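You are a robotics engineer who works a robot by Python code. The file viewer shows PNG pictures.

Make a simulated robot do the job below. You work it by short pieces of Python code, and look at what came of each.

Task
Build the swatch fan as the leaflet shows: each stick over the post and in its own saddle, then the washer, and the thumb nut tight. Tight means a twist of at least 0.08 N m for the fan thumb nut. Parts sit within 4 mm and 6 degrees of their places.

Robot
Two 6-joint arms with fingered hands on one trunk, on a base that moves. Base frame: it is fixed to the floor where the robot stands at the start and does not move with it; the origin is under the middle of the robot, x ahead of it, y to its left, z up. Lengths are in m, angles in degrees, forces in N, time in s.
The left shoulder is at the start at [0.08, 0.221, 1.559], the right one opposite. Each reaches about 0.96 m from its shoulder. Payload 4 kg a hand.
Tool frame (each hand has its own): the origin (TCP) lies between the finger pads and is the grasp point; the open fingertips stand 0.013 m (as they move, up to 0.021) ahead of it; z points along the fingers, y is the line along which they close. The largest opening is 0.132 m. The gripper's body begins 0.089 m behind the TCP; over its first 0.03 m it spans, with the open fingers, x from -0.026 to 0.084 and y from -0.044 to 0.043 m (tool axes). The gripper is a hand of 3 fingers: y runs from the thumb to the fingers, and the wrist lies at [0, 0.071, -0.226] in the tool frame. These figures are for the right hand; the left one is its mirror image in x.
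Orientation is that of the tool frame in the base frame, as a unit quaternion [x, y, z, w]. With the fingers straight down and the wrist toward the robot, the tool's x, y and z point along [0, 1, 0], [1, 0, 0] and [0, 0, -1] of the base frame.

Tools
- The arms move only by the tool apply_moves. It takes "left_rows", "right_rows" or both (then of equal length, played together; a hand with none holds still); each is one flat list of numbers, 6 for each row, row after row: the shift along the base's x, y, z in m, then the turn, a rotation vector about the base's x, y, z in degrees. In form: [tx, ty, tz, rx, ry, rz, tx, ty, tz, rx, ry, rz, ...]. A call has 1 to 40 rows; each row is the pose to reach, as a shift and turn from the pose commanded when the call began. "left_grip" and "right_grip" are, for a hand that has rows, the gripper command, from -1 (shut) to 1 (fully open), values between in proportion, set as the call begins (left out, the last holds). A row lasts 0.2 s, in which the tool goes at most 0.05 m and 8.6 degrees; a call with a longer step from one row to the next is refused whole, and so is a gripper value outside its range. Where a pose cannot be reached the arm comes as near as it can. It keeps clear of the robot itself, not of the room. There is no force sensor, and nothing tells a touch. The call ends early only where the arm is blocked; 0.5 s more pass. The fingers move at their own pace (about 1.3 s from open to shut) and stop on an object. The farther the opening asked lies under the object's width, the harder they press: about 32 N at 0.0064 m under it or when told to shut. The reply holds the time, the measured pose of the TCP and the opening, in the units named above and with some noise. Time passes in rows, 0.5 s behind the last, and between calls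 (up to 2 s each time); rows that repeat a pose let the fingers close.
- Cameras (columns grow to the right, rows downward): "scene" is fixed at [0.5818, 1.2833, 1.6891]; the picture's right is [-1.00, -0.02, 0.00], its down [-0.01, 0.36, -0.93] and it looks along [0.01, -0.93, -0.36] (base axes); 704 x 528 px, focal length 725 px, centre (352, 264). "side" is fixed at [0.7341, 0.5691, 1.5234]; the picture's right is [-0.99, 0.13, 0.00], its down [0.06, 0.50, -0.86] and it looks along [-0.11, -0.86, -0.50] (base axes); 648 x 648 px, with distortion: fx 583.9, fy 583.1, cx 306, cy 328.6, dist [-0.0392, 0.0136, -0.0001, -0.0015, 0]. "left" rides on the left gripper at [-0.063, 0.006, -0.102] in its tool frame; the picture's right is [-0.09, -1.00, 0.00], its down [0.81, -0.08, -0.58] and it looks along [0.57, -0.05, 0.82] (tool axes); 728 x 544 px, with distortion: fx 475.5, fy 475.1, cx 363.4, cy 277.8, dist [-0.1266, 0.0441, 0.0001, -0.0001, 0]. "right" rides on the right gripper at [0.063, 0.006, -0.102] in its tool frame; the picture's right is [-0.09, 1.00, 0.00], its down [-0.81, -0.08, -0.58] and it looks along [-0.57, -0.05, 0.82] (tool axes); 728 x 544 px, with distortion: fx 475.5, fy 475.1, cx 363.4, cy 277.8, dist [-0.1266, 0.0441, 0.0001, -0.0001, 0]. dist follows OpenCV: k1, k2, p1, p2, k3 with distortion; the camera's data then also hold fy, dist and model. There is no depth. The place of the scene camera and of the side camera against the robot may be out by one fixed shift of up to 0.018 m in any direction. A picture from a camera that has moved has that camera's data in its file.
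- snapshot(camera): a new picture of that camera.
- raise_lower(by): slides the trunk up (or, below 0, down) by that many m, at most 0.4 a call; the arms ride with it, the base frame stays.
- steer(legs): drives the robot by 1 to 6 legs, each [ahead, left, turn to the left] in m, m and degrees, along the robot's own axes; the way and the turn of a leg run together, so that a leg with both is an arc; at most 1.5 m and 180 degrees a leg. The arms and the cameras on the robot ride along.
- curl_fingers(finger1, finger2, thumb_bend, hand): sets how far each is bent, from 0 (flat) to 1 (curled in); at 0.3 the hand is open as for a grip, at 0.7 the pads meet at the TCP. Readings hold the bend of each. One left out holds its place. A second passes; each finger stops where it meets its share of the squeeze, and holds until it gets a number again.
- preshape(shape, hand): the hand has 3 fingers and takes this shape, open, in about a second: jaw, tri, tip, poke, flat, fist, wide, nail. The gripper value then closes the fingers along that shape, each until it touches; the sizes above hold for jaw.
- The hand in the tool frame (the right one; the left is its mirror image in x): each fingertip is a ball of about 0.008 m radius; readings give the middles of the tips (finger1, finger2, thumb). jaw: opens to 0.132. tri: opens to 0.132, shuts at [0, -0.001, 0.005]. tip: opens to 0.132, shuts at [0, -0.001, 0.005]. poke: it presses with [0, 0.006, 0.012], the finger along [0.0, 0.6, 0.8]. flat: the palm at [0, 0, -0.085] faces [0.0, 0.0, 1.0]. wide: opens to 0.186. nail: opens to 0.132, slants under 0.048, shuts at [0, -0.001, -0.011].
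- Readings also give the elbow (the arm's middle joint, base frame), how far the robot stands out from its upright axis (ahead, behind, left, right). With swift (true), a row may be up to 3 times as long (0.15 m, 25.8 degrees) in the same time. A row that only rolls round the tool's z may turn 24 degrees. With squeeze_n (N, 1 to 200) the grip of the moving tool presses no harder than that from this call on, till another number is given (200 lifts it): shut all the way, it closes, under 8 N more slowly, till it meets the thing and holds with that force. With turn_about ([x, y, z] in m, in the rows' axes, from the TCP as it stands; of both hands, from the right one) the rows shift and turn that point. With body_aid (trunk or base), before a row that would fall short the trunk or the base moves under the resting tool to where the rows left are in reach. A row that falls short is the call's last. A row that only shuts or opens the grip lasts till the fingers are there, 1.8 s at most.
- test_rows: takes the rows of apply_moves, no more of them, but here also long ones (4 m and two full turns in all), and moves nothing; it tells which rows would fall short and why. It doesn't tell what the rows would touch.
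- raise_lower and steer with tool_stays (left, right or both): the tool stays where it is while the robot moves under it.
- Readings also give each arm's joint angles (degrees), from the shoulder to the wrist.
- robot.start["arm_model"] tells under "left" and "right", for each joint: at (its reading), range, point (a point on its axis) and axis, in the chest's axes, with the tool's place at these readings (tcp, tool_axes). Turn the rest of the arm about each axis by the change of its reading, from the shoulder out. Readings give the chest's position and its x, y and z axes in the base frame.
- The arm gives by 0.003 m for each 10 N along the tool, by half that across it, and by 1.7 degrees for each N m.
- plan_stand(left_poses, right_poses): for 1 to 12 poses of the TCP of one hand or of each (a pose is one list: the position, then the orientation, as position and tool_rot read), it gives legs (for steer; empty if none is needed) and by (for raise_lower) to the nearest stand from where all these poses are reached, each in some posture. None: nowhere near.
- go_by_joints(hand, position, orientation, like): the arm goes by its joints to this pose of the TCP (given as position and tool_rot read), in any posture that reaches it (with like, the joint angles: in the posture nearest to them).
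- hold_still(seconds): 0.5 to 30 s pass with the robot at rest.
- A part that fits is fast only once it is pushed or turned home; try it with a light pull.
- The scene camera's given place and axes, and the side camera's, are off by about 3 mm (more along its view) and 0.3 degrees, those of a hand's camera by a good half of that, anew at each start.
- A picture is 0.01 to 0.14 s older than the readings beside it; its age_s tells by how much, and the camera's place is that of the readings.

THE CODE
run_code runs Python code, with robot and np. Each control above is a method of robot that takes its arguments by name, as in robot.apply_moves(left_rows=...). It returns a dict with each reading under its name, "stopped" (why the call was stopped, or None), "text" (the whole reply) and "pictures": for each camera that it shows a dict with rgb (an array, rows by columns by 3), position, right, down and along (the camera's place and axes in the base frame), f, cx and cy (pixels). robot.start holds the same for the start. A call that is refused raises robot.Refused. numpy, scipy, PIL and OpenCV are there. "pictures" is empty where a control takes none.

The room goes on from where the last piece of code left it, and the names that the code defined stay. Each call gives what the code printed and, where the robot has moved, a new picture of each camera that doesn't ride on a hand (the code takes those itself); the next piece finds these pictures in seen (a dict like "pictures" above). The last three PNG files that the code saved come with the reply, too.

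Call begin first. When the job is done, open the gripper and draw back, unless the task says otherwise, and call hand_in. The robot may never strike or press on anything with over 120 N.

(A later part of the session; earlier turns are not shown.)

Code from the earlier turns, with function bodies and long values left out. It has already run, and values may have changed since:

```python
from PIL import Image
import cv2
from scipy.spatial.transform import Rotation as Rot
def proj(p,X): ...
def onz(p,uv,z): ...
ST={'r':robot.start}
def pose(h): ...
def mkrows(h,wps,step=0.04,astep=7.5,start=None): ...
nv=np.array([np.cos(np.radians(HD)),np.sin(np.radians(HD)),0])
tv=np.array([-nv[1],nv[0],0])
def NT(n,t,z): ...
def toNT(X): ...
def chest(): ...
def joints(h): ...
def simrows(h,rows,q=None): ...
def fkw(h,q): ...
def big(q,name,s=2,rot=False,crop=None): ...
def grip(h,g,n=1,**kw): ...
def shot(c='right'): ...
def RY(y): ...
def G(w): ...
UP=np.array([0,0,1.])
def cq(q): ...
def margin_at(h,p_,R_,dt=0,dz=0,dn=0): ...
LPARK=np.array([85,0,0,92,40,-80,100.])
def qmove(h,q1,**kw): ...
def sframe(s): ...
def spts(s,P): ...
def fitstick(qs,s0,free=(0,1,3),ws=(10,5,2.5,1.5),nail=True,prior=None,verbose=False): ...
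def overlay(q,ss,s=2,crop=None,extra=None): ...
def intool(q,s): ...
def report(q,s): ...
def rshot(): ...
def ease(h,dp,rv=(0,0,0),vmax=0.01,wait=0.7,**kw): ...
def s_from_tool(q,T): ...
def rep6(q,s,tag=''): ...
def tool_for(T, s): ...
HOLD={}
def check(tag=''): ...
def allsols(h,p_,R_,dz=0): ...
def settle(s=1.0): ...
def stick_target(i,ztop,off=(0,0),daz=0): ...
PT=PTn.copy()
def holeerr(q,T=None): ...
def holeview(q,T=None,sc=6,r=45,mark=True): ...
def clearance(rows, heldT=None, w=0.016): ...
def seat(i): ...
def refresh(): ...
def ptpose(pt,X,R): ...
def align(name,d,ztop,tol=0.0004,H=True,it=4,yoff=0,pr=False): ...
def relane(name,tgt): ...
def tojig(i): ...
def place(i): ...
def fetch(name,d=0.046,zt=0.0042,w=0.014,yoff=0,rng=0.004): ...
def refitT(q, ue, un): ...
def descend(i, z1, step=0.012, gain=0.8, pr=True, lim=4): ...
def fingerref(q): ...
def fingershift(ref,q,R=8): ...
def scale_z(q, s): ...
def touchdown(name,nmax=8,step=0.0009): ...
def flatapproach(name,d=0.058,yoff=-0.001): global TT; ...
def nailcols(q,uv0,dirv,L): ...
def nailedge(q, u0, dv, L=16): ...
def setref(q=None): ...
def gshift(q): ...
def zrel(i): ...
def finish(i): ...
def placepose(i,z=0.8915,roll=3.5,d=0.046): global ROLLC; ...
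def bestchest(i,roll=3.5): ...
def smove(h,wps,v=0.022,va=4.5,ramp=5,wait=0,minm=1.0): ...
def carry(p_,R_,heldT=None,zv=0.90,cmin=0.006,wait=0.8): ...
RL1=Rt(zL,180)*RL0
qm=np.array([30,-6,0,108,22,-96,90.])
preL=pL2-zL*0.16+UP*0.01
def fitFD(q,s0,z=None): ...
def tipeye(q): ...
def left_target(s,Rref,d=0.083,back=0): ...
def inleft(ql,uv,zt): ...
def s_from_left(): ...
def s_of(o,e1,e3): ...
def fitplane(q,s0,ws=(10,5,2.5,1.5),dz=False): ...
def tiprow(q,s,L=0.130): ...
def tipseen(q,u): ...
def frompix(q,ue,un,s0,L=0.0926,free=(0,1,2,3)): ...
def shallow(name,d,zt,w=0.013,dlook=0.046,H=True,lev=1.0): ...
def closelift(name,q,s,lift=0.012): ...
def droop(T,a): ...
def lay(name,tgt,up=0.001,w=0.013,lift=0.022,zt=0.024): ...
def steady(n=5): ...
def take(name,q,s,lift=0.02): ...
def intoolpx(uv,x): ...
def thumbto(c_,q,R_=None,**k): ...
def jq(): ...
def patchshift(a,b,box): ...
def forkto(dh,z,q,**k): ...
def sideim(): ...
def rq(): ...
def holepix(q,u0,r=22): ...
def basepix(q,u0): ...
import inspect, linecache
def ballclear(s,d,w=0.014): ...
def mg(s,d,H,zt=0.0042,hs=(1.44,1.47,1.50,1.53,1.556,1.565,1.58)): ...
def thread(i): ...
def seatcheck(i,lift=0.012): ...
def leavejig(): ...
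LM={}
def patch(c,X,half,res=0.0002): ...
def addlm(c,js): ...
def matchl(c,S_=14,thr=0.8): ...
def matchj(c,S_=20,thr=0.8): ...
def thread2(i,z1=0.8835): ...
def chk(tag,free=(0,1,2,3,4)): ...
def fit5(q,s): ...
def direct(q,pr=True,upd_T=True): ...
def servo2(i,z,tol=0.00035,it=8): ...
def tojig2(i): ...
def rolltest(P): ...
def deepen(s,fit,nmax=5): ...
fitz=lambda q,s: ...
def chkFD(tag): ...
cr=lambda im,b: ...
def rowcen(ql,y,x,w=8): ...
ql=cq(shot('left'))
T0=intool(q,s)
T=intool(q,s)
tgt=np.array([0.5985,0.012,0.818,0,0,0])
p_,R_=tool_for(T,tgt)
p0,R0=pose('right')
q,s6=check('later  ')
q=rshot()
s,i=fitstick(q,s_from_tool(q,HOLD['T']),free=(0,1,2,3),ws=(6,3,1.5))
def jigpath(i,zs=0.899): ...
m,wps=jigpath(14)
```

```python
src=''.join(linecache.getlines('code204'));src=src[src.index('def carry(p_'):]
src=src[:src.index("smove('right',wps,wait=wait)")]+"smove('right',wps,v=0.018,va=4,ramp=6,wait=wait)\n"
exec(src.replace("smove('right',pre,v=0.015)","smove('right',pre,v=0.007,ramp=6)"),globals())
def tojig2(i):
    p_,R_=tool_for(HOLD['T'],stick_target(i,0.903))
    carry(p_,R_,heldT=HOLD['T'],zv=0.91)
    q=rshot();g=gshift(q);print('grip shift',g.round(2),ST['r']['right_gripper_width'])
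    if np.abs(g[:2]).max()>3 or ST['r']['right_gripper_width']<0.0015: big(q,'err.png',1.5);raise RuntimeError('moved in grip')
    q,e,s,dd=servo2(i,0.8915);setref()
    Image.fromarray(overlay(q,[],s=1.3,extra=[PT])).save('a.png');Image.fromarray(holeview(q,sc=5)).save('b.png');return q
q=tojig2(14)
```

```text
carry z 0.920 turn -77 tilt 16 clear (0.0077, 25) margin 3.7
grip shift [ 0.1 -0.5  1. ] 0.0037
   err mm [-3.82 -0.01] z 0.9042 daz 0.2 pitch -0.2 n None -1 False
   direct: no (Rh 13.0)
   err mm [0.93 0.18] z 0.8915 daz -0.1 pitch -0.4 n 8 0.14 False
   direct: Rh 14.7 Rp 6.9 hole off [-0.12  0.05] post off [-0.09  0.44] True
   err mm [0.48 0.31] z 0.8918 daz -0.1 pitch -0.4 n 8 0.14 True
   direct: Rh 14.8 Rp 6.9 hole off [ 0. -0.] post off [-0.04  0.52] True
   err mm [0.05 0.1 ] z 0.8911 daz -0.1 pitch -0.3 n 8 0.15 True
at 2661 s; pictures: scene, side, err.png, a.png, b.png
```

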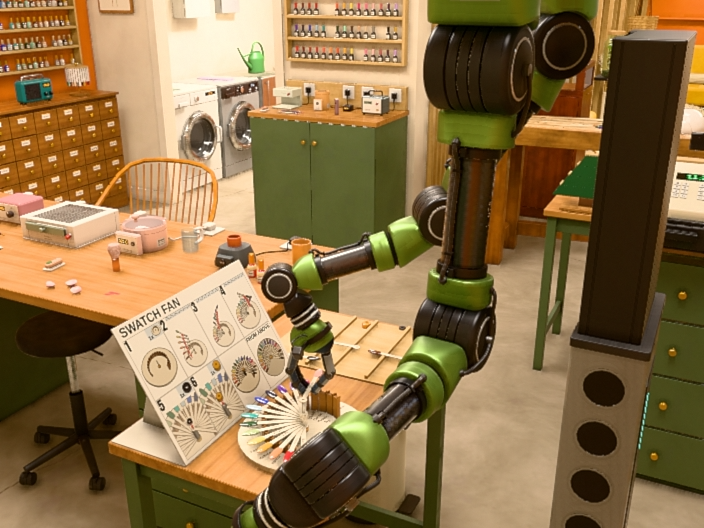

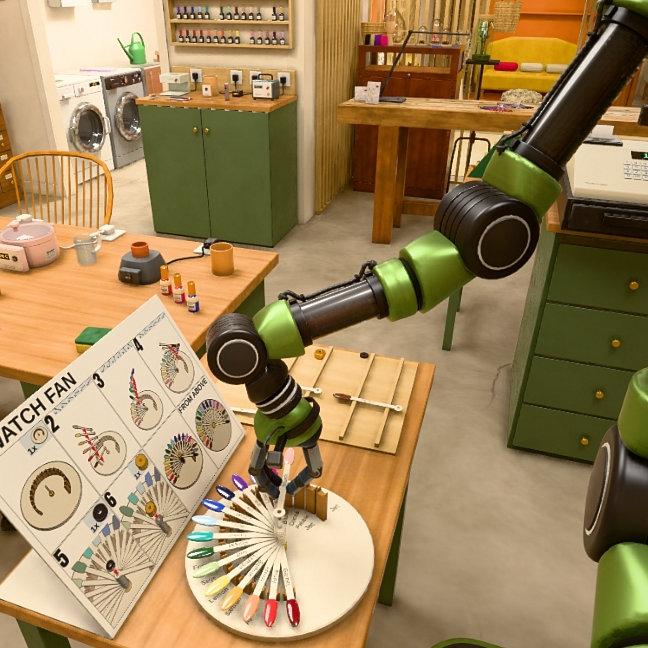

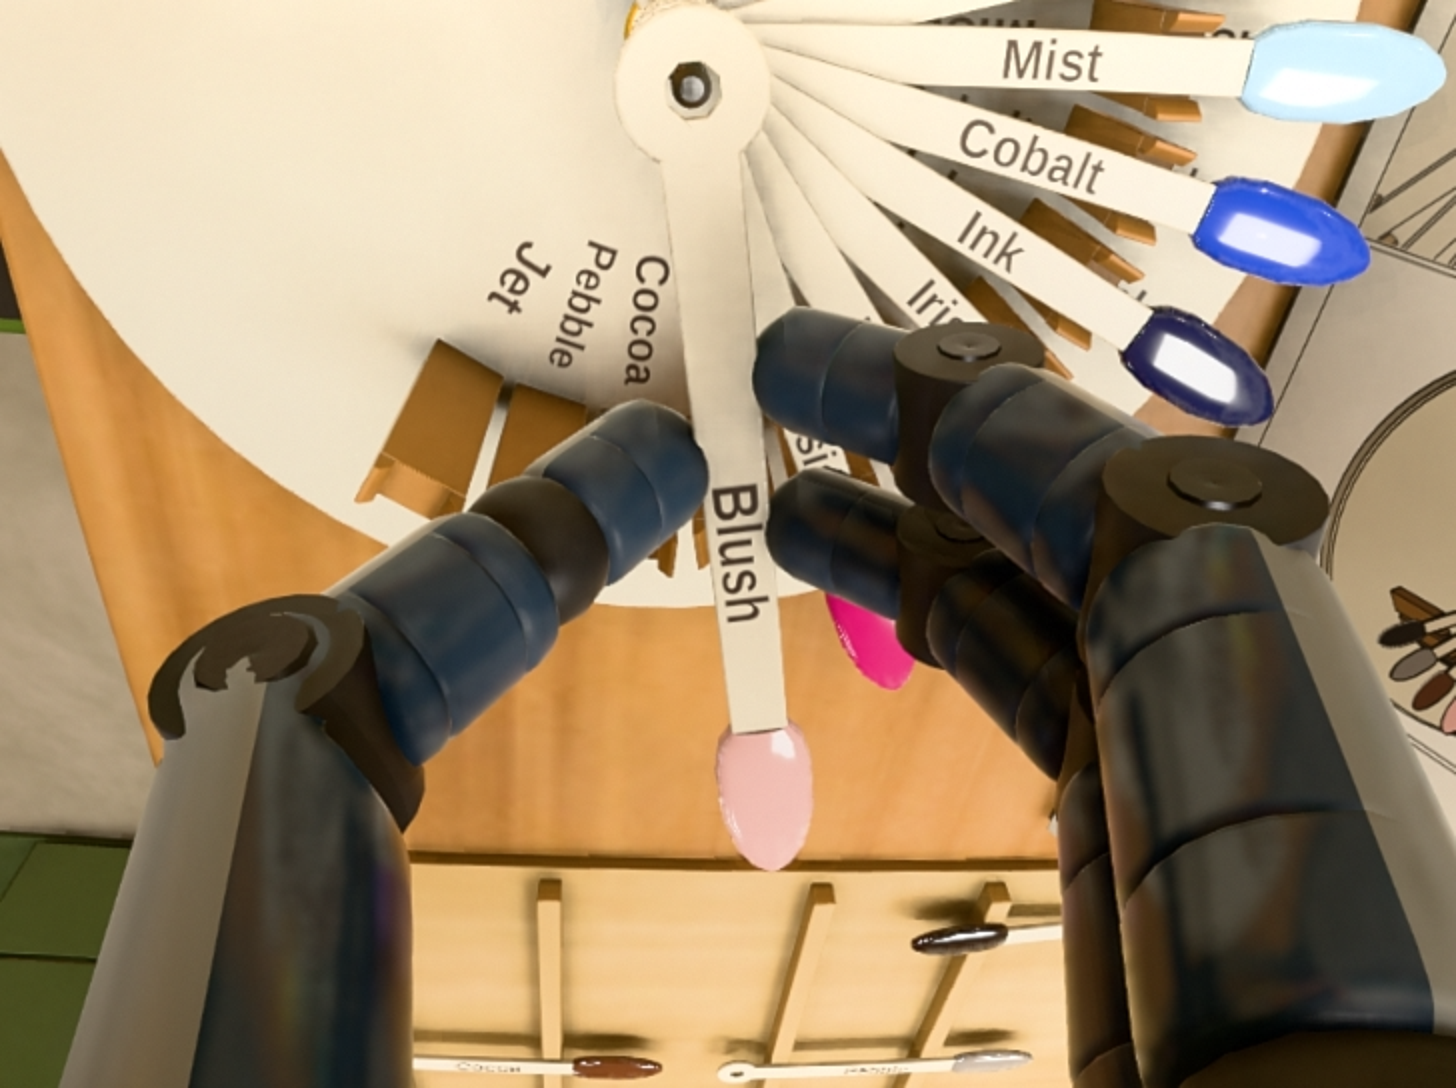

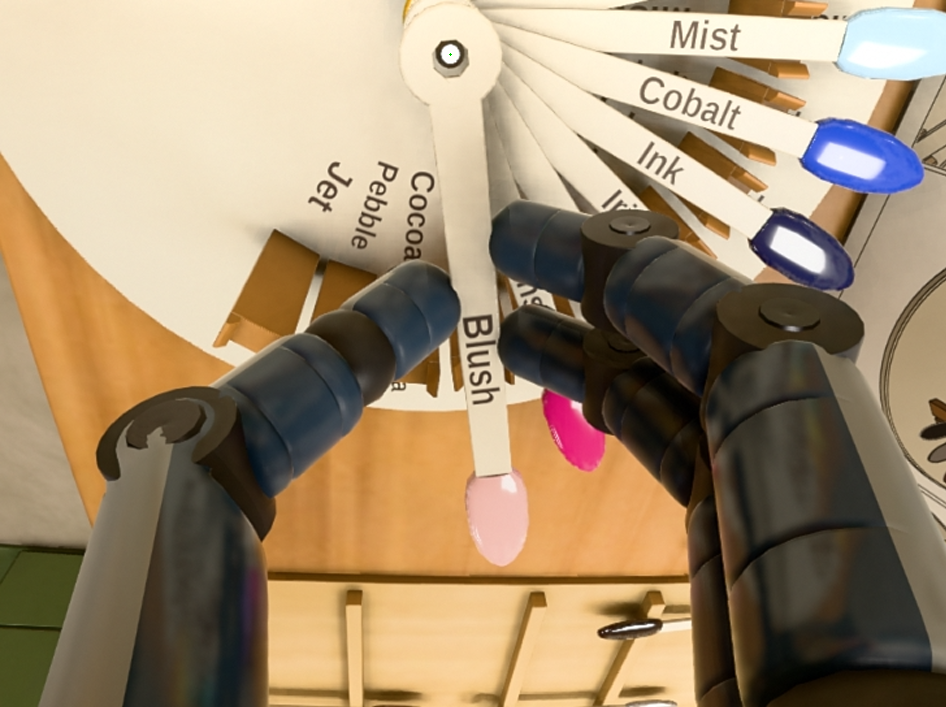

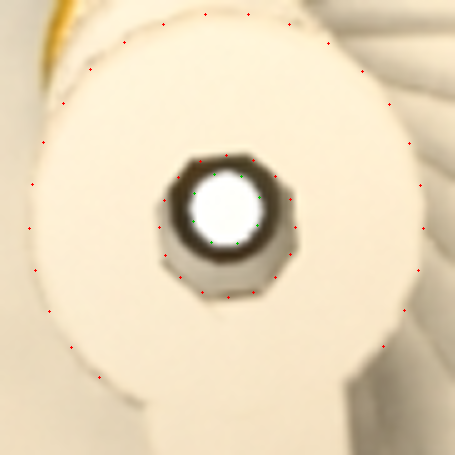

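```python
def thread3(i,q,z1=0.8822):
    e,s=holeerr(q);ims=[holeview(q,sc=4)]
    ease('right',-UP*(s[2]-z1),vmax=0.003,wait=0)
    q=rq();e,s=holeerr(q);g=gshift(q);ims.append(holeview(q,sc=4));print('z %.4f'%s[2],'shift',g.round(1),ST['r']['right_gripper_width'])
    Image.fromarray(np.hstack(ims)).save('b.png');return q,g
q,g=thread3(14,q)
if np.abs(g[:2]).max()<2.5:
    grip('right',G(0.014),n=3);settle(0.5)
    q=seatcheck(14,lift=0.012)
else: big(q,'a.png',1.5)
```

```text
z 0.8822 shift [99.  -8.8  0.3] 0.0002
at 2663 s; pictures: scene, side, b.png, a.png
```

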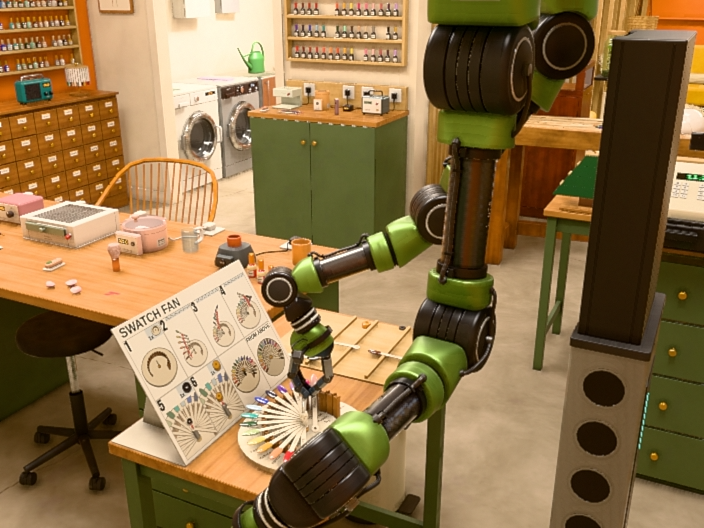

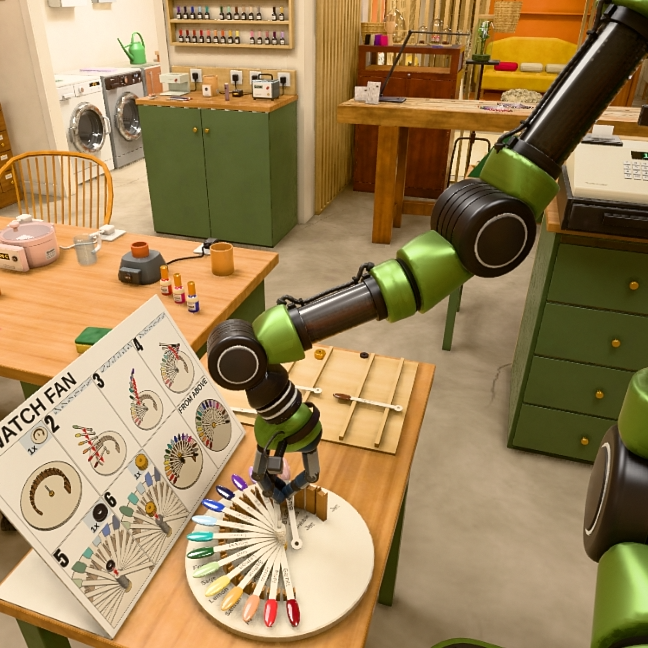

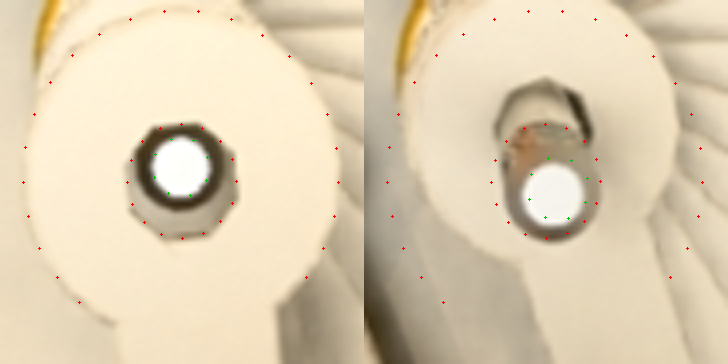

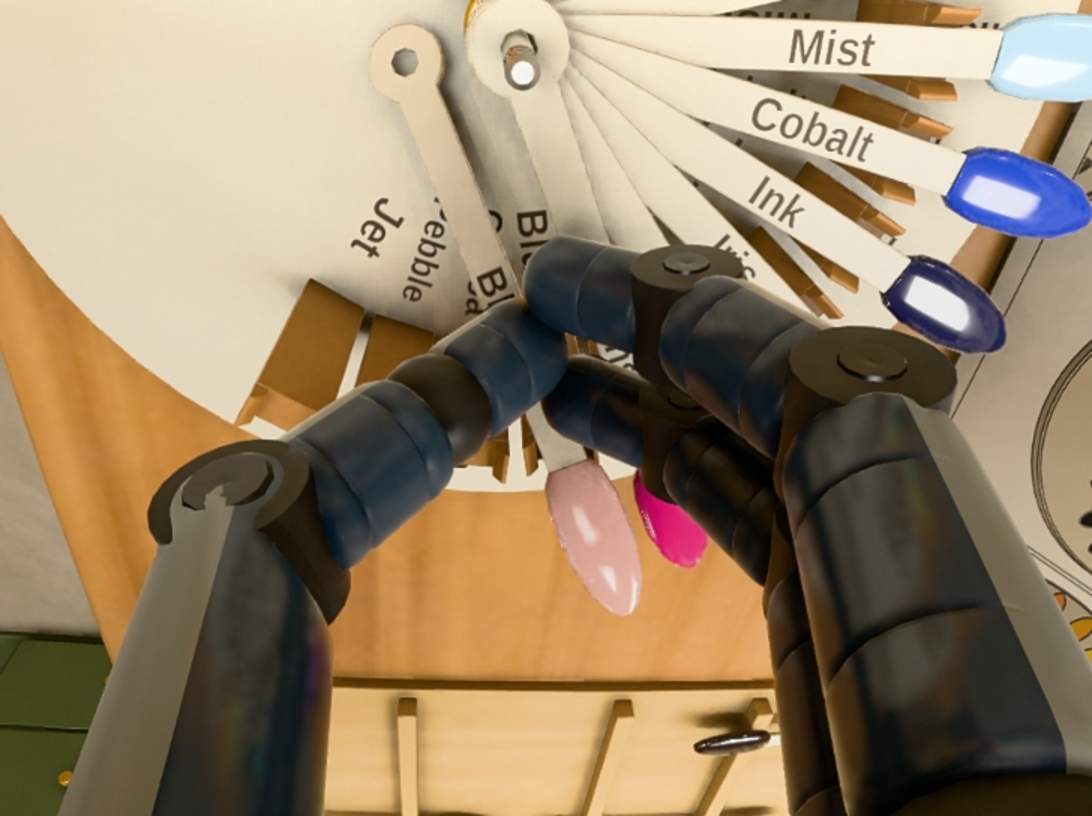

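```python
HOLD.clear();ease('right',UP*0.018,wait=0);grip('right',G(0.04),n=5,squeeze_n=20);settle(0.5)
q=jq();print(q.get('jn'),q.get('je'));big(q,'a.png',1.5)
big(shot('side'),'b.png',6,crop=(210,450,370,580))
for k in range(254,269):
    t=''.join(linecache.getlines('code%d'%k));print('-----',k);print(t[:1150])
```

```text
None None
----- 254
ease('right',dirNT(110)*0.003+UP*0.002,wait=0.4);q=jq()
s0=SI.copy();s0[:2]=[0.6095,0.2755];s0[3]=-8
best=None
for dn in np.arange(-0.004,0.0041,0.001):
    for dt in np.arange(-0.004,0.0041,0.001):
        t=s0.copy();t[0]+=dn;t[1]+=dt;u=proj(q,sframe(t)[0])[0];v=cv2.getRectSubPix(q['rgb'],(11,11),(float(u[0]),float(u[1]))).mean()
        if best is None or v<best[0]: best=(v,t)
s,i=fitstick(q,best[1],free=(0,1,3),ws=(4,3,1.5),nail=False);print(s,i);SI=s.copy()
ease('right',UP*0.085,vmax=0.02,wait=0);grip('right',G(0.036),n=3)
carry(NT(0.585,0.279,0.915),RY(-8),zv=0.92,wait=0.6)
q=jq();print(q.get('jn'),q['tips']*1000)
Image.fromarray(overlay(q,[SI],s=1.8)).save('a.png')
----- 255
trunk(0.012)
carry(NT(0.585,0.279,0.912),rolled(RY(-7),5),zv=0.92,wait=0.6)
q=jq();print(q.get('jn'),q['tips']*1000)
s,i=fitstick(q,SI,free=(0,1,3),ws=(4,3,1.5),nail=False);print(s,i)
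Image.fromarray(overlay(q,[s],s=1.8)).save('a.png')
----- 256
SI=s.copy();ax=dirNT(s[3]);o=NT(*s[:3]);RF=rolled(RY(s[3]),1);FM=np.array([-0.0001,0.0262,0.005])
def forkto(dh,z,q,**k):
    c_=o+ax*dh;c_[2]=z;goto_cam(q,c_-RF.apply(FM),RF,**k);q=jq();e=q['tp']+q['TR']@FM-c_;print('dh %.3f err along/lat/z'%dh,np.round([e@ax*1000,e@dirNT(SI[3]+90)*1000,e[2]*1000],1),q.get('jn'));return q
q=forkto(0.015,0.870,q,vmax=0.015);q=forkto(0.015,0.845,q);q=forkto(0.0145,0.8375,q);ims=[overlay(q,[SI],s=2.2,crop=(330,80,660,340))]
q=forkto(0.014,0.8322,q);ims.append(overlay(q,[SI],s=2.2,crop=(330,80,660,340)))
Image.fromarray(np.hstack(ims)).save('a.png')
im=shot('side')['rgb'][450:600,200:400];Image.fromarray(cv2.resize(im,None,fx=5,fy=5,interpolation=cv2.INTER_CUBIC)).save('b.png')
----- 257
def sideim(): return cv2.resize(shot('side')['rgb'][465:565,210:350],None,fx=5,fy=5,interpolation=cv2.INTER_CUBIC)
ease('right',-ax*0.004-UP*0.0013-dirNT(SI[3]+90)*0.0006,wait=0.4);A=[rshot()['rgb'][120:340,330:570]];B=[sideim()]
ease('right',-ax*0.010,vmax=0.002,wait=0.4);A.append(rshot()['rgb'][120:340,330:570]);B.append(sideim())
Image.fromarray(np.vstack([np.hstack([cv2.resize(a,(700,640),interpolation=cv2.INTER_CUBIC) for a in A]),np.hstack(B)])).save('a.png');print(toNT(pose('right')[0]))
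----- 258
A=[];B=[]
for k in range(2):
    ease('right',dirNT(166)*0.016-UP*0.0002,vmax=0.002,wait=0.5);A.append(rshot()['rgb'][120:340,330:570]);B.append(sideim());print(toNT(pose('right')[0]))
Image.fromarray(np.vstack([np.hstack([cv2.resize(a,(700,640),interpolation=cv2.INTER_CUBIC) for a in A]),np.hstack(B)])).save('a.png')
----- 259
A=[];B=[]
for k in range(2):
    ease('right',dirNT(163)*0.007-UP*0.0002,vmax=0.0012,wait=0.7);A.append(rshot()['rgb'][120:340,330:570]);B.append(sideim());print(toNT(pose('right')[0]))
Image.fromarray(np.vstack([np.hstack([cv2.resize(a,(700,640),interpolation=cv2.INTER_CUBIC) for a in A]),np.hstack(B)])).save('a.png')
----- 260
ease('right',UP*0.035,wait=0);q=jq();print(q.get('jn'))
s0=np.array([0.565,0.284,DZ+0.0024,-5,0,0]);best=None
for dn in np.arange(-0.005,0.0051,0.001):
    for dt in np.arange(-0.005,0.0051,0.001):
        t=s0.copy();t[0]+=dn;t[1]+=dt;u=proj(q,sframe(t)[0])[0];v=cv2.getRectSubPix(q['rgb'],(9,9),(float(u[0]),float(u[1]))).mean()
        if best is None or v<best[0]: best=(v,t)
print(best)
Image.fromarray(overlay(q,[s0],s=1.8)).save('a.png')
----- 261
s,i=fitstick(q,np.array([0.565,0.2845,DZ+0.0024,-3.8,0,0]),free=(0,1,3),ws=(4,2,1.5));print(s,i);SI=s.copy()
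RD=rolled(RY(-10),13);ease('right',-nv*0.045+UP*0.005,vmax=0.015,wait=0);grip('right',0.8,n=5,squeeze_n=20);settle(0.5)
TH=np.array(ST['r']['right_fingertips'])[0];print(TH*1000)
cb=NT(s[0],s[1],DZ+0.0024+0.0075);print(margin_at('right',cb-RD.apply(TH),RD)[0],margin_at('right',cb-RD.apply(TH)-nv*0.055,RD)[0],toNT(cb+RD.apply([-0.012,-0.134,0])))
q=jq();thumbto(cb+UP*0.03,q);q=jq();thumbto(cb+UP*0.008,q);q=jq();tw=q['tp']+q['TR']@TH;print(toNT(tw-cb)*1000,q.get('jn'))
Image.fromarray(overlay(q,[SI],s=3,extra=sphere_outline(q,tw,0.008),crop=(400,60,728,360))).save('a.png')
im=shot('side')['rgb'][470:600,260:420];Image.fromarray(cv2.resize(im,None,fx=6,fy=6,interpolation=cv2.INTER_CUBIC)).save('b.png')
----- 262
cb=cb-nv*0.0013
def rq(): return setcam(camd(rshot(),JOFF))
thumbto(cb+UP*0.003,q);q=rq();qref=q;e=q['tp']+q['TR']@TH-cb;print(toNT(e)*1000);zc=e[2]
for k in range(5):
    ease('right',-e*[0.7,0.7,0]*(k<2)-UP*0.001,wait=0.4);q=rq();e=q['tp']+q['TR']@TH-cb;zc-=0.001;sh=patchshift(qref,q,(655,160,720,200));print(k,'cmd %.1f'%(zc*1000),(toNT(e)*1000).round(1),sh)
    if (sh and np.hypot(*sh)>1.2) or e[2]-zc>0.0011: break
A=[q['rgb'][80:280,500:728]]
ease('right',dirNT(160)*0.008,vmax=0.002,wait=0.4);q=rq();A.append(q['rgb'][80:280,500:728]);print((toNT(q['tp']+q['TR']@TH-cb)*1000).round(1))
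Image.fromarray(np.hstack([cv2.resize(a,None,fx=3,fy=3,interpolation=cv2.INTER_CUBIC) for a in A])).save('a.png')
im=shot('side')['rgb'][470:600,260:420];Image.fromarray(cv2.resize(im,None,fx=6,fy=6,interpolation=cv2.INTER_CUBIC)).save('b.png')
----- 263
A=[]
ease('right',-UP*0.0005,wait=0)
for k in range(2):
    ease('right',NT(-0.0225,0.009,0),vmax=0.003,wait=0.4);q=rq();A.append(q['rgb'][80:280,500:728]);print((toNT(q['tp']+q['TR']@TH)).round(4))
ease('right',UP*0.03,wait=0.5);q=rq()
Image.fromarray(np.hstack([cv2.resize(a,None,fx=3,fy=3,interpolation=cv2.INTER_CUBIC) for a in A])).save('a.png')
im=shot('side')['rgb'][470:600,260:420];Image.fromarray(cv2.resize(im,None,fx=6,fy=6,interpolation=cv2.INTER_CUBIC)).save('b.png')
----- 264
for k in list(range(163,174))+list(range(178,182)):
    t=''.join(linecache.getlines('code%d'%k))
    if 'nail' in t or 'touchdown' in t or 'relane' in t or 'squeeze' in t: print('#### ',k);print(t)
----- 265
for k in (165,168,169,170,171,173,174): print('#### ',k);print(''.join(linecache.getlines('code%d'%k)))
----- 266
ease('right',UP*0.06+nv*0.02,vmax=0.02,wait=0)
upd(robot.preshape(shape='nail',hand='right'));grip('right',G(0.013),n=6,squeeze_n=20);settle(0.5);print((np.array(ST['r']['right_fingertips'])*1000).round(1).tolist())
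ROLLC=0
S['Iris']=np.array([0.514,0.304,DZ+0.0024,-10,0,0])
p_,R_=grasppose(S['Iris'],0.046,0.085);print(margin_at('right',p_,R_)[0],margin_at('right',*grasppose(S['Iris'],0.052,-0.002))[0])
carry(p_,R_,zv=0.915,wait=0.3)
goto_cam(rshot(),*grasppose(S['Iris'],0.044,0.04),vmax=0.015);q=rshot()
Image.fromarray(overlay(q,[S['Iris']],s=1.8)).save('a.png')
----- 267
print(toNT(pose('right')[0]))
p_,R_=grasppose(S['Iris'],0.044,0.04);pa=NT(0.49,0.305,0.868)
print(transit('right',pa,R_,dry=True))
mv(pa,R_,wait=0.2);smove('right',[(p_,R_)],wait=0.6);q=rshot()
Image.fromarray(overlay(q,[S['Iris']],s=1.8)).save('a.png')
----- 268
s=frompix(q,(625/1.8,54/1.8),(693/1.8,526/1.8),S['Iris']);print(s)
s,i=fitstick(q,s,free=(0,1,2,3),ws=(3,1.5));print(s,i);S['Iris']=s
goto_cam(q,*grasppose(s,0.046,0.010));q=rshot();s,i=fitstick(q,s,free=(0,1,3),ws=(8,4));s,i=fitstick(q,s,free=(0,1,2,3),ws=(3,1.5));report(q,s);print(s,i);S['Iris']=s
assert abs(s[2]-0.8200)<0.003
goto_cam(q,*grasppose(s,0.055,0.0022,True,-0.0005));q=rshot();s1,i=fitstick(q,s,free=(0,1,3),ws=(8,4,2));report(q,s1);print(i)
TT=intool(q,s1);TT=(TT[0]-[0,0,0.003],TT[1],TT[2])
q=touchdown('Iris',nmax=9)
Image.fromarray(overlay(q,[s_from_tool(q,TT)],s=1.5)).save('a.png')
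at 2667 s; pictures: scene, side, err.png, a.png, b.png
```

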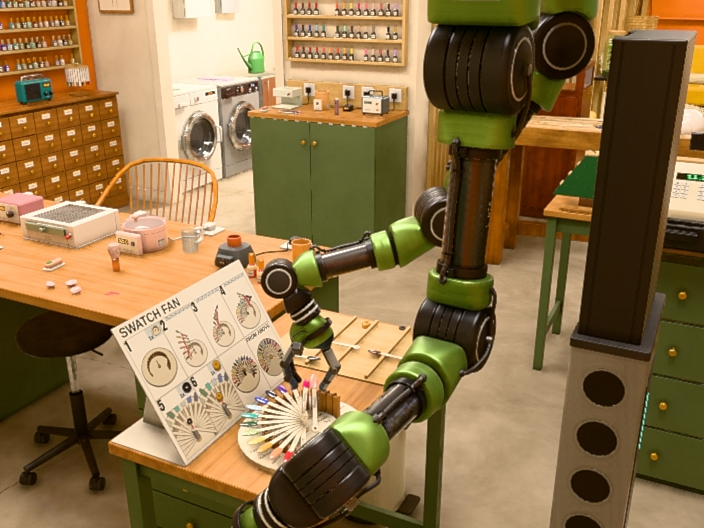

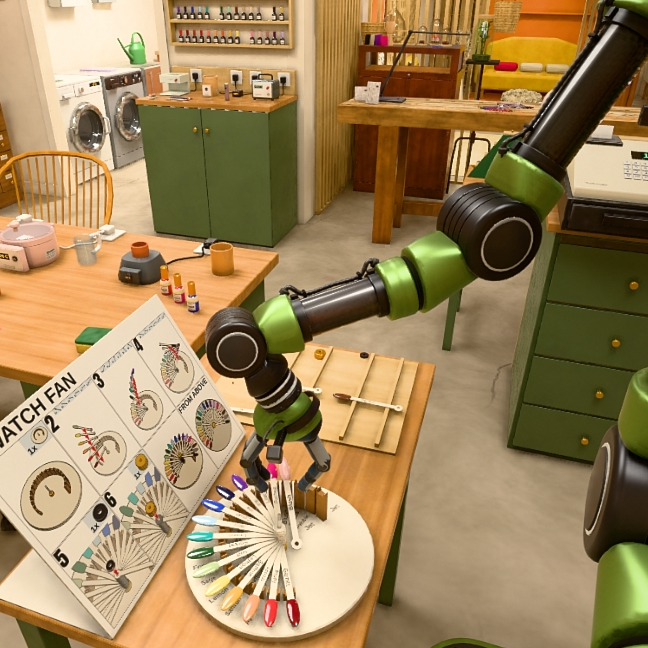

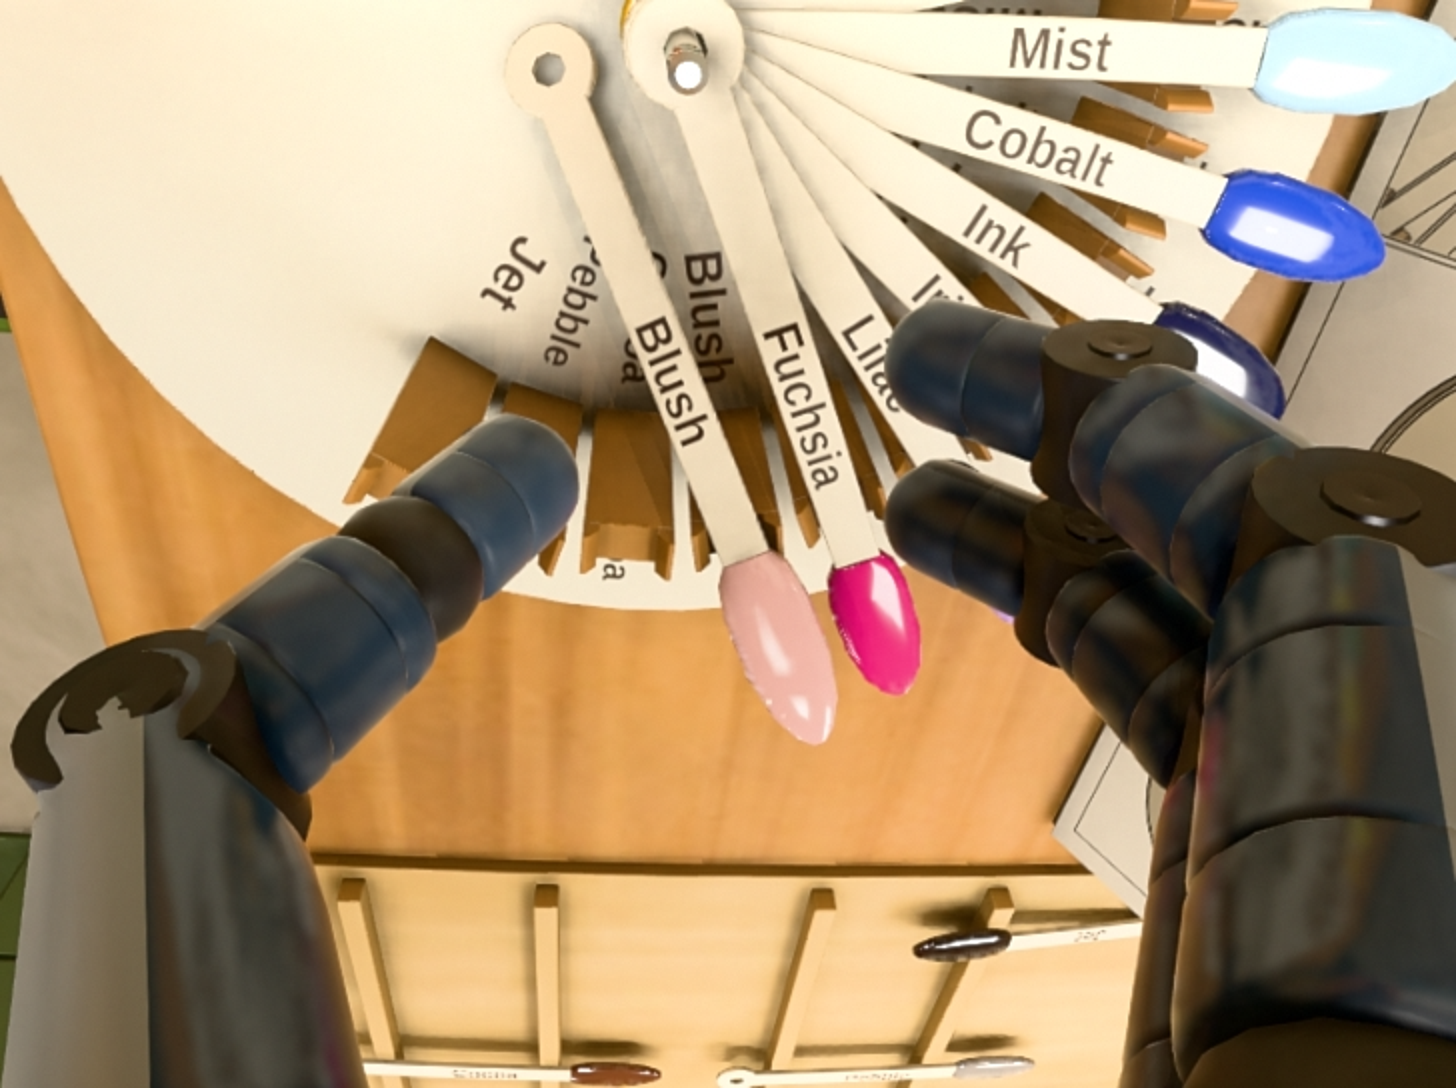

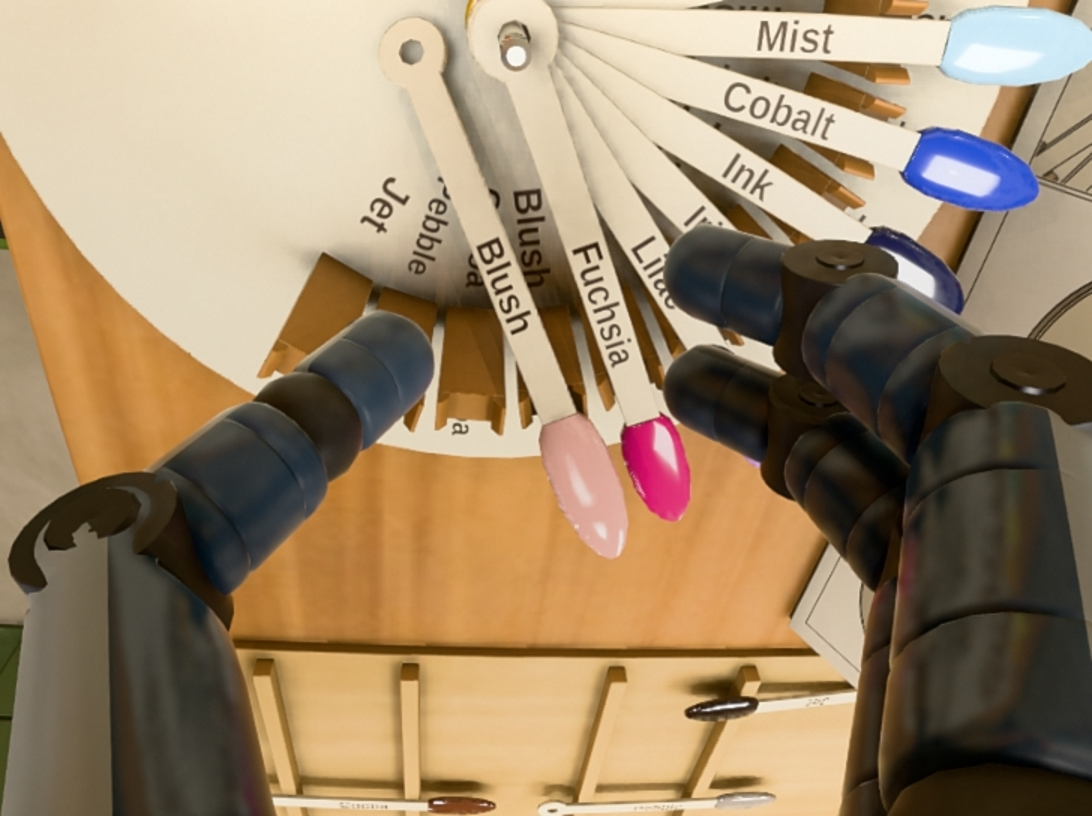

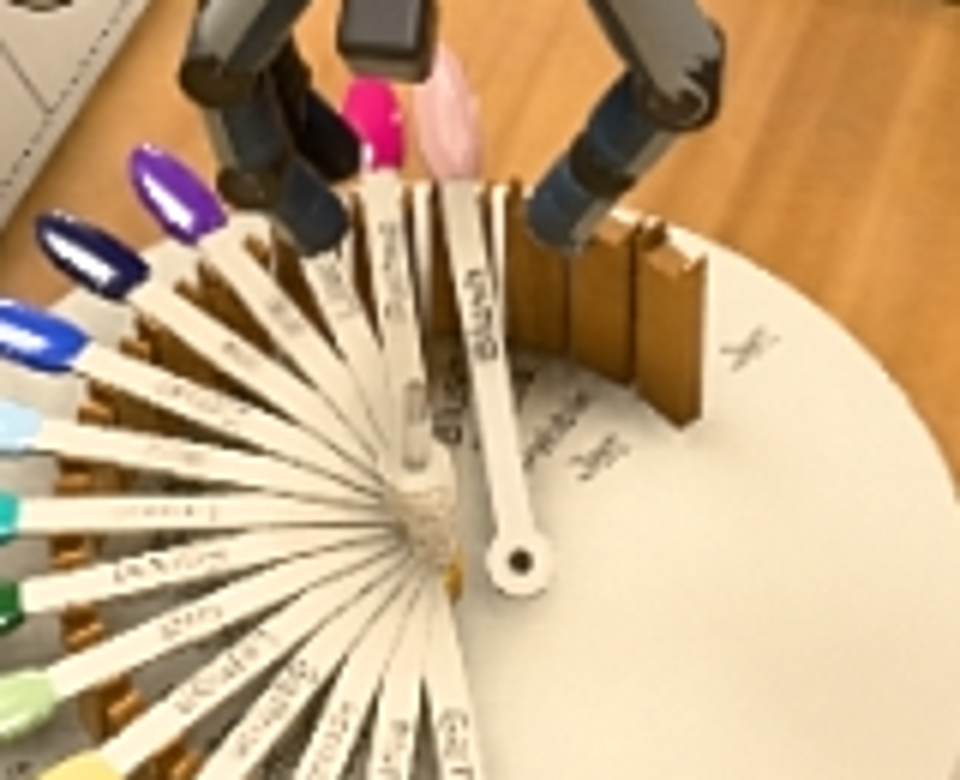

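```python
LM.clear()
def postpix(q,u0=None,r=16):
    u=proj(q,PT)[0] if u0 is None else np.array(u0,float);sc=4
    g=cv2.getRectSubPix(cv2.cvtColor(q['rgb'],cv2.COLOR_RGB2GRAY).astype(np.float32),(2*r+21,2*r+21),(float(u[0]),float(u[1])));g=cv2.resize(g,None,fx=sc,fy=sc,interpolation=cv2.INTER_LINEAR)
    R=475*0.00155/((PT-q['position'])@q['along'])*sc;n=int(R*1.55);yy,xx=np.mgrid[-n:n+1,-n:n+1];rr=np.hypot(xx,yy)
    K=(rr<R*0.85)/(rr<R*0.85).sum()-((rr>R*1.15)&(rr<R*1.5))/((rr>R*1.15)&(rr<R*1.5)).sum()
    c=cv2.filter2D(g,-1,K.astype(np.float32));c=cv2.GaussianBlur(c,(0,0),2);c0=(g.shape[0]-1)/2;Y,X=np.mgrid[:g.shape[0],:g.shape[1]];c[np.hypot(X-c0,Y-c0)>r*sc]=-99
    iy,ix=np.unravel_index(np.argmax(c),c.shape);return u+(np.array([ix,iy])-c0)/sc,c[iy,ix]
def pq(pr=True):
    q=rq();u,v=postpix(q);dp=onz(q,u[None],PT[2])[0]-PT
    if pr: print('post pix',u.round(1),'score %.0f'%v,'off',(toNT(dp)*1000).round(2))
    c=dict(q);c['position']=q['position']-dp;c['tp']=q['tp']-dp;c['ps']=v;return c
q=pq()
s0=np.array([0.604,0.305,0.8245,-64,27,0.]);s=frompix(q,(411/1.5-0.17,51/1.5-0.17),(563/1.5-0.17,418/1.5-0.17),s0,free=(0,1,3,4));print(s)
s,i=fitstick(q,s,free=(0,1,2,3,4,5),ws=(4,2,1.5));print(s,i);SB=s.copy()
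o,e1,e2,e3=sframe(s);c0=toNT(PT)
for d in(-0.0095,0,0.08,0.0926,0.107,0.128):
    P_=toNT(o+e1*d-e3*0.0024);print(d,P_.round(4),'r %.1f az %.1f'%(np.hypot(*(P_[:2]-c0[:2]))*1000,np.degrees(np.arctan2(P_[1]-c0[1],P_[0]-c0[0]))))
Image.fromarray(overlay(q,[s,stick_target(13,seat(13)+0.0024)],s=1.6,extra=[PT,o+e1*0.128])).save('a.png')
def lpose(s,d,tilt=0,back=0,yoff=0):
    o,e1,e2,e3=sframe(s);x=-e1;y=e3;z=np.cross(x,y);R=Rot.from_matrix(np.array([x,y,z]).T)*Rot.from_euler('x',tilt,degrees=True)
    return o+e1*d-e3*0.0005-R.apply([0,yoff,0.0045+back]),R
for tilt in(0,10,20):
    p_,R_=lpose(SB,0.107,tilt);print(tilt,toNT(p_),toNT(R_.as_matrix()[:,2]).round(2))
    for nm,ps in(('pick',lpose(SB,0.107,tilt)),('pre',lpose(SB,0.107,tilt,0.05)),('over',lpose(stick_target(14,0.90),0.107,tilt)),('down',lpose(stick_target(14,0.877),0.107,tilt))):
        print('   ',nm,[round(float(margin_at('left',*ps,dz=h-chest()[0][2])[0])) for h in(1.45,1.50,1.54,1.575)],[np.round(q_).tolist() for q_ in allsols('left',*ps)][:2])
```

```text
post pix [343.8  36.4] score 97 off [0.44 1.52 0.  ]
[  0.6039   0.3005   0.8245 -59.144   27.0829   0.    ]
[  0.6038   0.3      0.8224 -58.9439  31.1008  -3.4982] {'n': [21, 32, 75, 10], 'med': [0.12, 0.42, -0.06, 0.01], 'mad': 0.23}
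-0.0095 [0.6001 0.3058 0.8154] r 25.8 az -171.5
0 [0.6043 0.2988 0.8203] r 23.9 az -153.2
0.08 [0.6396 0.2402 0.8617] r 70.8 az -78.6
0.0926 [0.6452 0.2309 0.8682] r 81.1 az -76.0
0.107 [0.6516 0.2203 0.8756] r 93.0 az -73.8
0.128 [0.6608 0.2049 0.8865] r 110.4 az -71.4
0 [0.6472 0.2191 0.8775] [ 0.87  0.49 -0.05]
    pick [45, 35, 24, 6] [[-59.0, 18.0, 0.0, 25.0, -80.0, -47.0, 164.0], [-59.0, 18.0, 0.0, 25.0, 100.0, 47.0, -16.0]]
    pre [40, 32, 22, 6] [[-67.0, 17.0, 0.0, 27.0, -74.0, -53.0, 165.0], [-67.0, 17.0, 0.0, 27.0, 106.0, 53.0, -15.0]]
    over [46, 48, 47, 32] [[-59.0, 8.0, 0.0, 45.0, -63.0, -55.0, 112.0], [-59.0, 8.0, 0.0, 45.0, 117.0, 55.0, -68.0]]
    down [48, 48, 38, 17] [[-59.0, 13.0, 0.0, 31.0, -69.0, -51.0, 121.0], [-59.0, 13.0, 0.0, 31.0, 111.0, 51.0, -59.0]]
10 [0.6471 0.2195 0.8781] [ 0.9  0.4 -0.2]
    pick [51, 50, 42, 32] [[-56.0, 5.0, 0.0, 51.0, -60.0, -41.0, 139.0], [-56.0, 5.0, 0.0, 51.0, 120.0, 41.0, -41.0]]
    pre [43, 43, 38, 30] [[-64.0, 2.0, 0.0, 56.0, -57.0, -49.0, 141.0], [-64.0, 2.0, 0.0, 56.0, 123.0, 48.0, -38.0]]
    over [41, 48, 50, 47] [[-57.0, 3.0, 0.0, 60.0, -46.0, -57.0, 94.0], [-57.0, 3.0, 0.0, 60.0, 134.0, 56.0, -86.0]]
    down [44, 50, 50, 38] [[-57.0, 6.0, 0.0, 51.0, -49.0, -53.0, 99.0], [-57.0, 6.0, 0.0, 51.0, 131.0, 53.0, -81.0]]
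20 [0.6471 0.2199 0.8788] [ 0.89  0.3  -0.34]
    pick [52, 56, 56, 52] [[-51.0, -1.0, 0.0, 65.0, -40.0, -36.0, 117.0], [-51.0, -1.0, 0.0, 65.0, 140.0, 36.0, -63.0]]
    pre [47, 48, 48, 48] [[-59.0, -5.0, 0.0, 72.0, -40.0, -44.0, 122.0], [-59.0, -5.0, 0.0, 72.0, 140.0, 44.0, -58.0]]
    over [35, 43, 49, 54] [[-53.0, 1.0, 0.0, 69.0, -32.0, -61.0, 80.0], [-53.0, 1.0, 0.0, 69.0, 148.0, 61.0, -100.0]]
    down [39, 46, 53, 49] [[-53.0, 3.0, 0.0, 62.0, -33.0, -57.0, 83.0], [-53.0, 3.0, 0.0, 62.0, 147.0, 57.0, -97.0]]
at 2667 s; pictures: a.png
```

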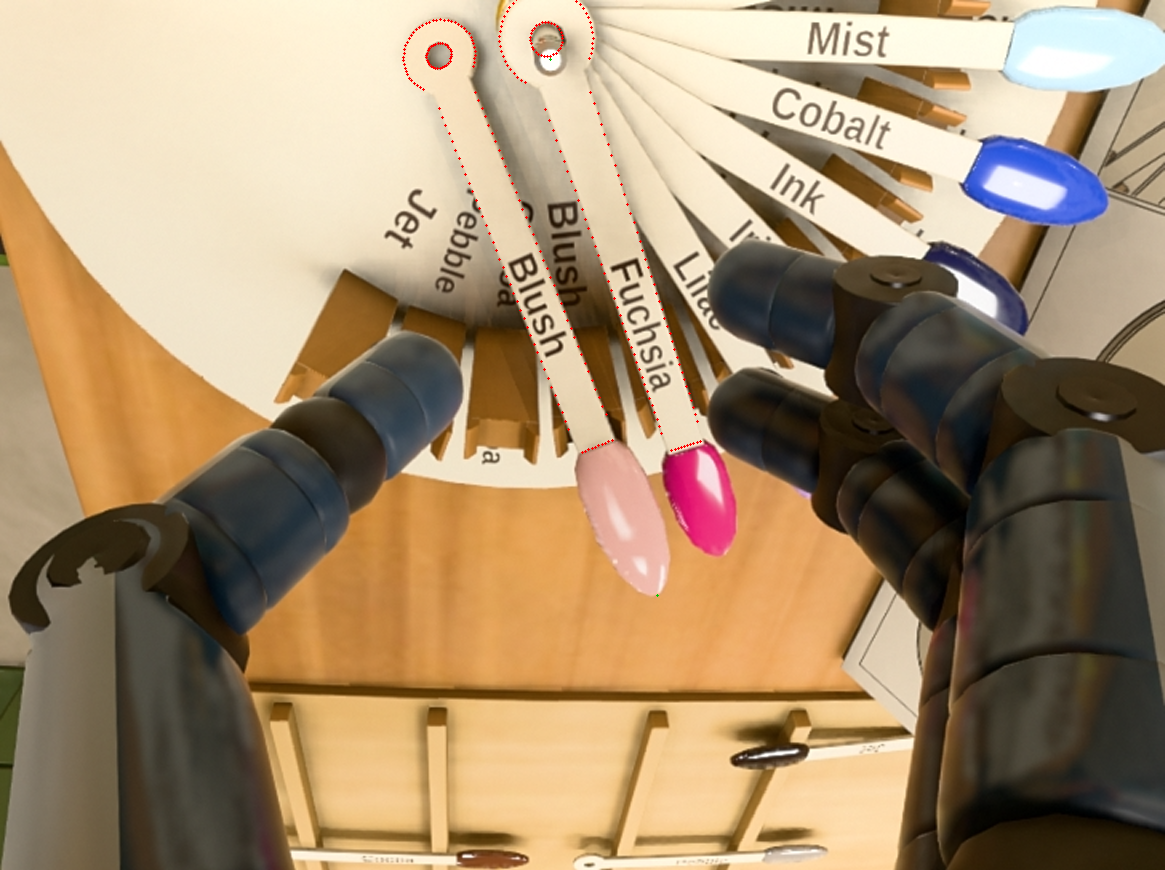

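```python
s=frompix(q,proj(q,spts(SB,np.array([[0,0]])))[0],proj(q,spts(SB,np.array([[0.0926,0]])))[0],np.r_[SB[:2],0.8249,SB[3],28,0],free=(0,1,3,4));print(s);SB=s.copy()
pp,Rp=lpose(SB,0.107,5,0.09);pp=pp+UP*0.06
qP=[q_ for q_ in allsols('left',pp,Rp) if q_[5]<0][0];print(qP,toNT(pp))
HP=np.array([[0,0,0.016],[0,-0.055,-0.04],[0,0.055,-0.04],[-0.09,0,-0.1],[0.03,-0.045,-0.1],[0.03,0.045,-0.1],[0,0.071,-0.226]])
def pathinfo(h,a,b,n=9):
    for k in np.linspace(0,1,n):
        p_,R_=fkw(h,a+(b-a)*k);P=np.array([toNT(p_+R_.apply(x*[1 if h=='left' else -1,1,1])) for x in HP]);print(toNT(p_).round(3),'low %.3f nmax %.3f'%(P[:,2].min(),P[:,0].max()),'wrist',P[-1].round(2))
pathinfo('left',qm,qP)
for yaw in(90,100):
    print(yaw,[round(float(margin_at('right',NT(0.6716,0.3096,z),RY(yaw))[0])) for z in(0.90,0.915,0.93,0.945)])
```

```text
[  0.604    0.3003   0.8249 -60.1951  24.1217   0.    ]
[-72.6583   5.8331   0.      57.5493 -55.3162 -66.2724 137.7376] [0.5693 0.1715 0.9357]
[0.57  0.629 0.995] low 0.980 nmax 0.655 wrist [0.55 0.61 1.23]
[0.588 0.589 0.969] low 0.955 nmax 0.683 wrist [0.59 0.55 1.2 ]
[0.603 0.547 0.95 ] low 0.937 nmax 0.702 wrist [0.61 0.47 1.17]
[0.617 0.502 0.938] low 0.926 nmax 0.710 wrist [0.62 0.39 1.15]
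[0.627 0.45  0.931] low 0.910 nmax 0.707 wrist [0.6  0.31 1.12]
[0.631 0.39  0.929] low 0.899 nmax 0.689 wrist [0.56 0.23 1.09]
[0.626 0.322 0.93 ] low 0.893 nmax 0.654 wrist [0.51 0.17 1.07]
[0.607 0.248 0.933] low 0.890 nmax 0.619 wrist [0.44 0.12 1.04]
[0.569 0.171 0.936] low 0.889 nmax 0.583 wrist [0.36 0.09 1.02]
90 [-99, 18, 14, 10]
100 [17, 20, 17, 14]
at 2667 s; pictures: none, as the robot has not moved
```

```python
pp2=pp+UP*0.07+nv*0.02;qP2=[q_ for q_ in allsols('left',pp2,Rp) if q_[5]<0][0];print(qP2);pathinfo('left',qm,qP2)
grip('right',G(0.012),n=3,squeeze_n=20);ease('right',UP*0.012,wait=0)
p0,R0=pose('right');print(toNT(p0))
smove('right',[(NT(0.69,0.27,0.915),R0),(NT(0.705,0.27,0.918),RY(45)),(NT(0.70,0.25,0.92),RY(90)),(NT(0.72,-0.08,0.91),RY(90))],v=0.03,va=6,minm=0.5)
grip('left',G(0.013),n=2,squeeze_n=20)
qmove('left',qm);qmove('left',qP2);settle(0.5)
print(toNT(pose('left')[0]),joints('left'));ql=cq(shot('left'));Image.fromarray(overlay(ql,[SB],s=1.3,extra=[PT])).save('a.png')
```

```text
[-69.7041   1.2258   0.      76.0642 -51.4507 -72.3581 124.0328]
[0.57  0.629 0.995] low 0.980 nmax 0.655 wrist [0.55 0.61 1.23]
[0.59  0.591 0.979] low 0.965 nmax 0.683 wrist [0.59 0.55 1.21]
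[0.609 0.55  0.97 ] low 0.957 nmax 0.702 wrist [0.61 0.47 1.19]
[0.625 0.504 0.966] low 0.954 nmax 0.712 wrist [0.61 0.4  1.18]
[0.638 0.452 0.967] low 0.948 nmax 0.710 wrist [0.6  0.32 1.16]
[0.645 0.392 0.972] low 0.944 nmax 0.695 wrist [0.56 0.25 1.14]
[0.642 0.324 0.981] low 0.946 nmax 0.663 wrist [0.51 0.18 1.12]
[0.625 0.249 0.993] low 0.951 nmax 0.636 wrist [0.45 0.13 1.11]
[0.589 0.171 1.006] low 0.959 nmax 0.603 wrist [0.38 0.09 1.09]
[0.6362 0.2652 0.9141]
Traceback (most recent call last):
  File "code364", line 5, in <module>
    smove('right',[(NT(0.69,0.27,0.915),R0),(NT(0.705,0.27,0.918),RY(45)),(NT(0.70,0.25,0.92),RY(90)),(NT(0.72,-0.08,0.91),RY(90))],v=0.03,va=6,minm=0.5)
    ~~~~~^^^^^^^^^^^^^^^^^^^^^^^^^^^^^^^^^^^^^^^^^^^^^^^^^^^^^^^^^^^^^^^^^^^^^^^^^^^^^^^^^^^^^^^^^^^^^^^^^^^^^^^^^^^^^^^^^^^^^^^^^^^^^^^^^^^^^^^^^^^^^^^^
  File "code204", line 4, in smove
    if w<minm: raise RuntimeError('margin %.1f'%w)
               ^^^^^^^^^^^^^^^^^^^^^^^^^^^^^^^^^^^
RuntimeError: margin -269.6
at 2670 s; pictures: scene, side
```

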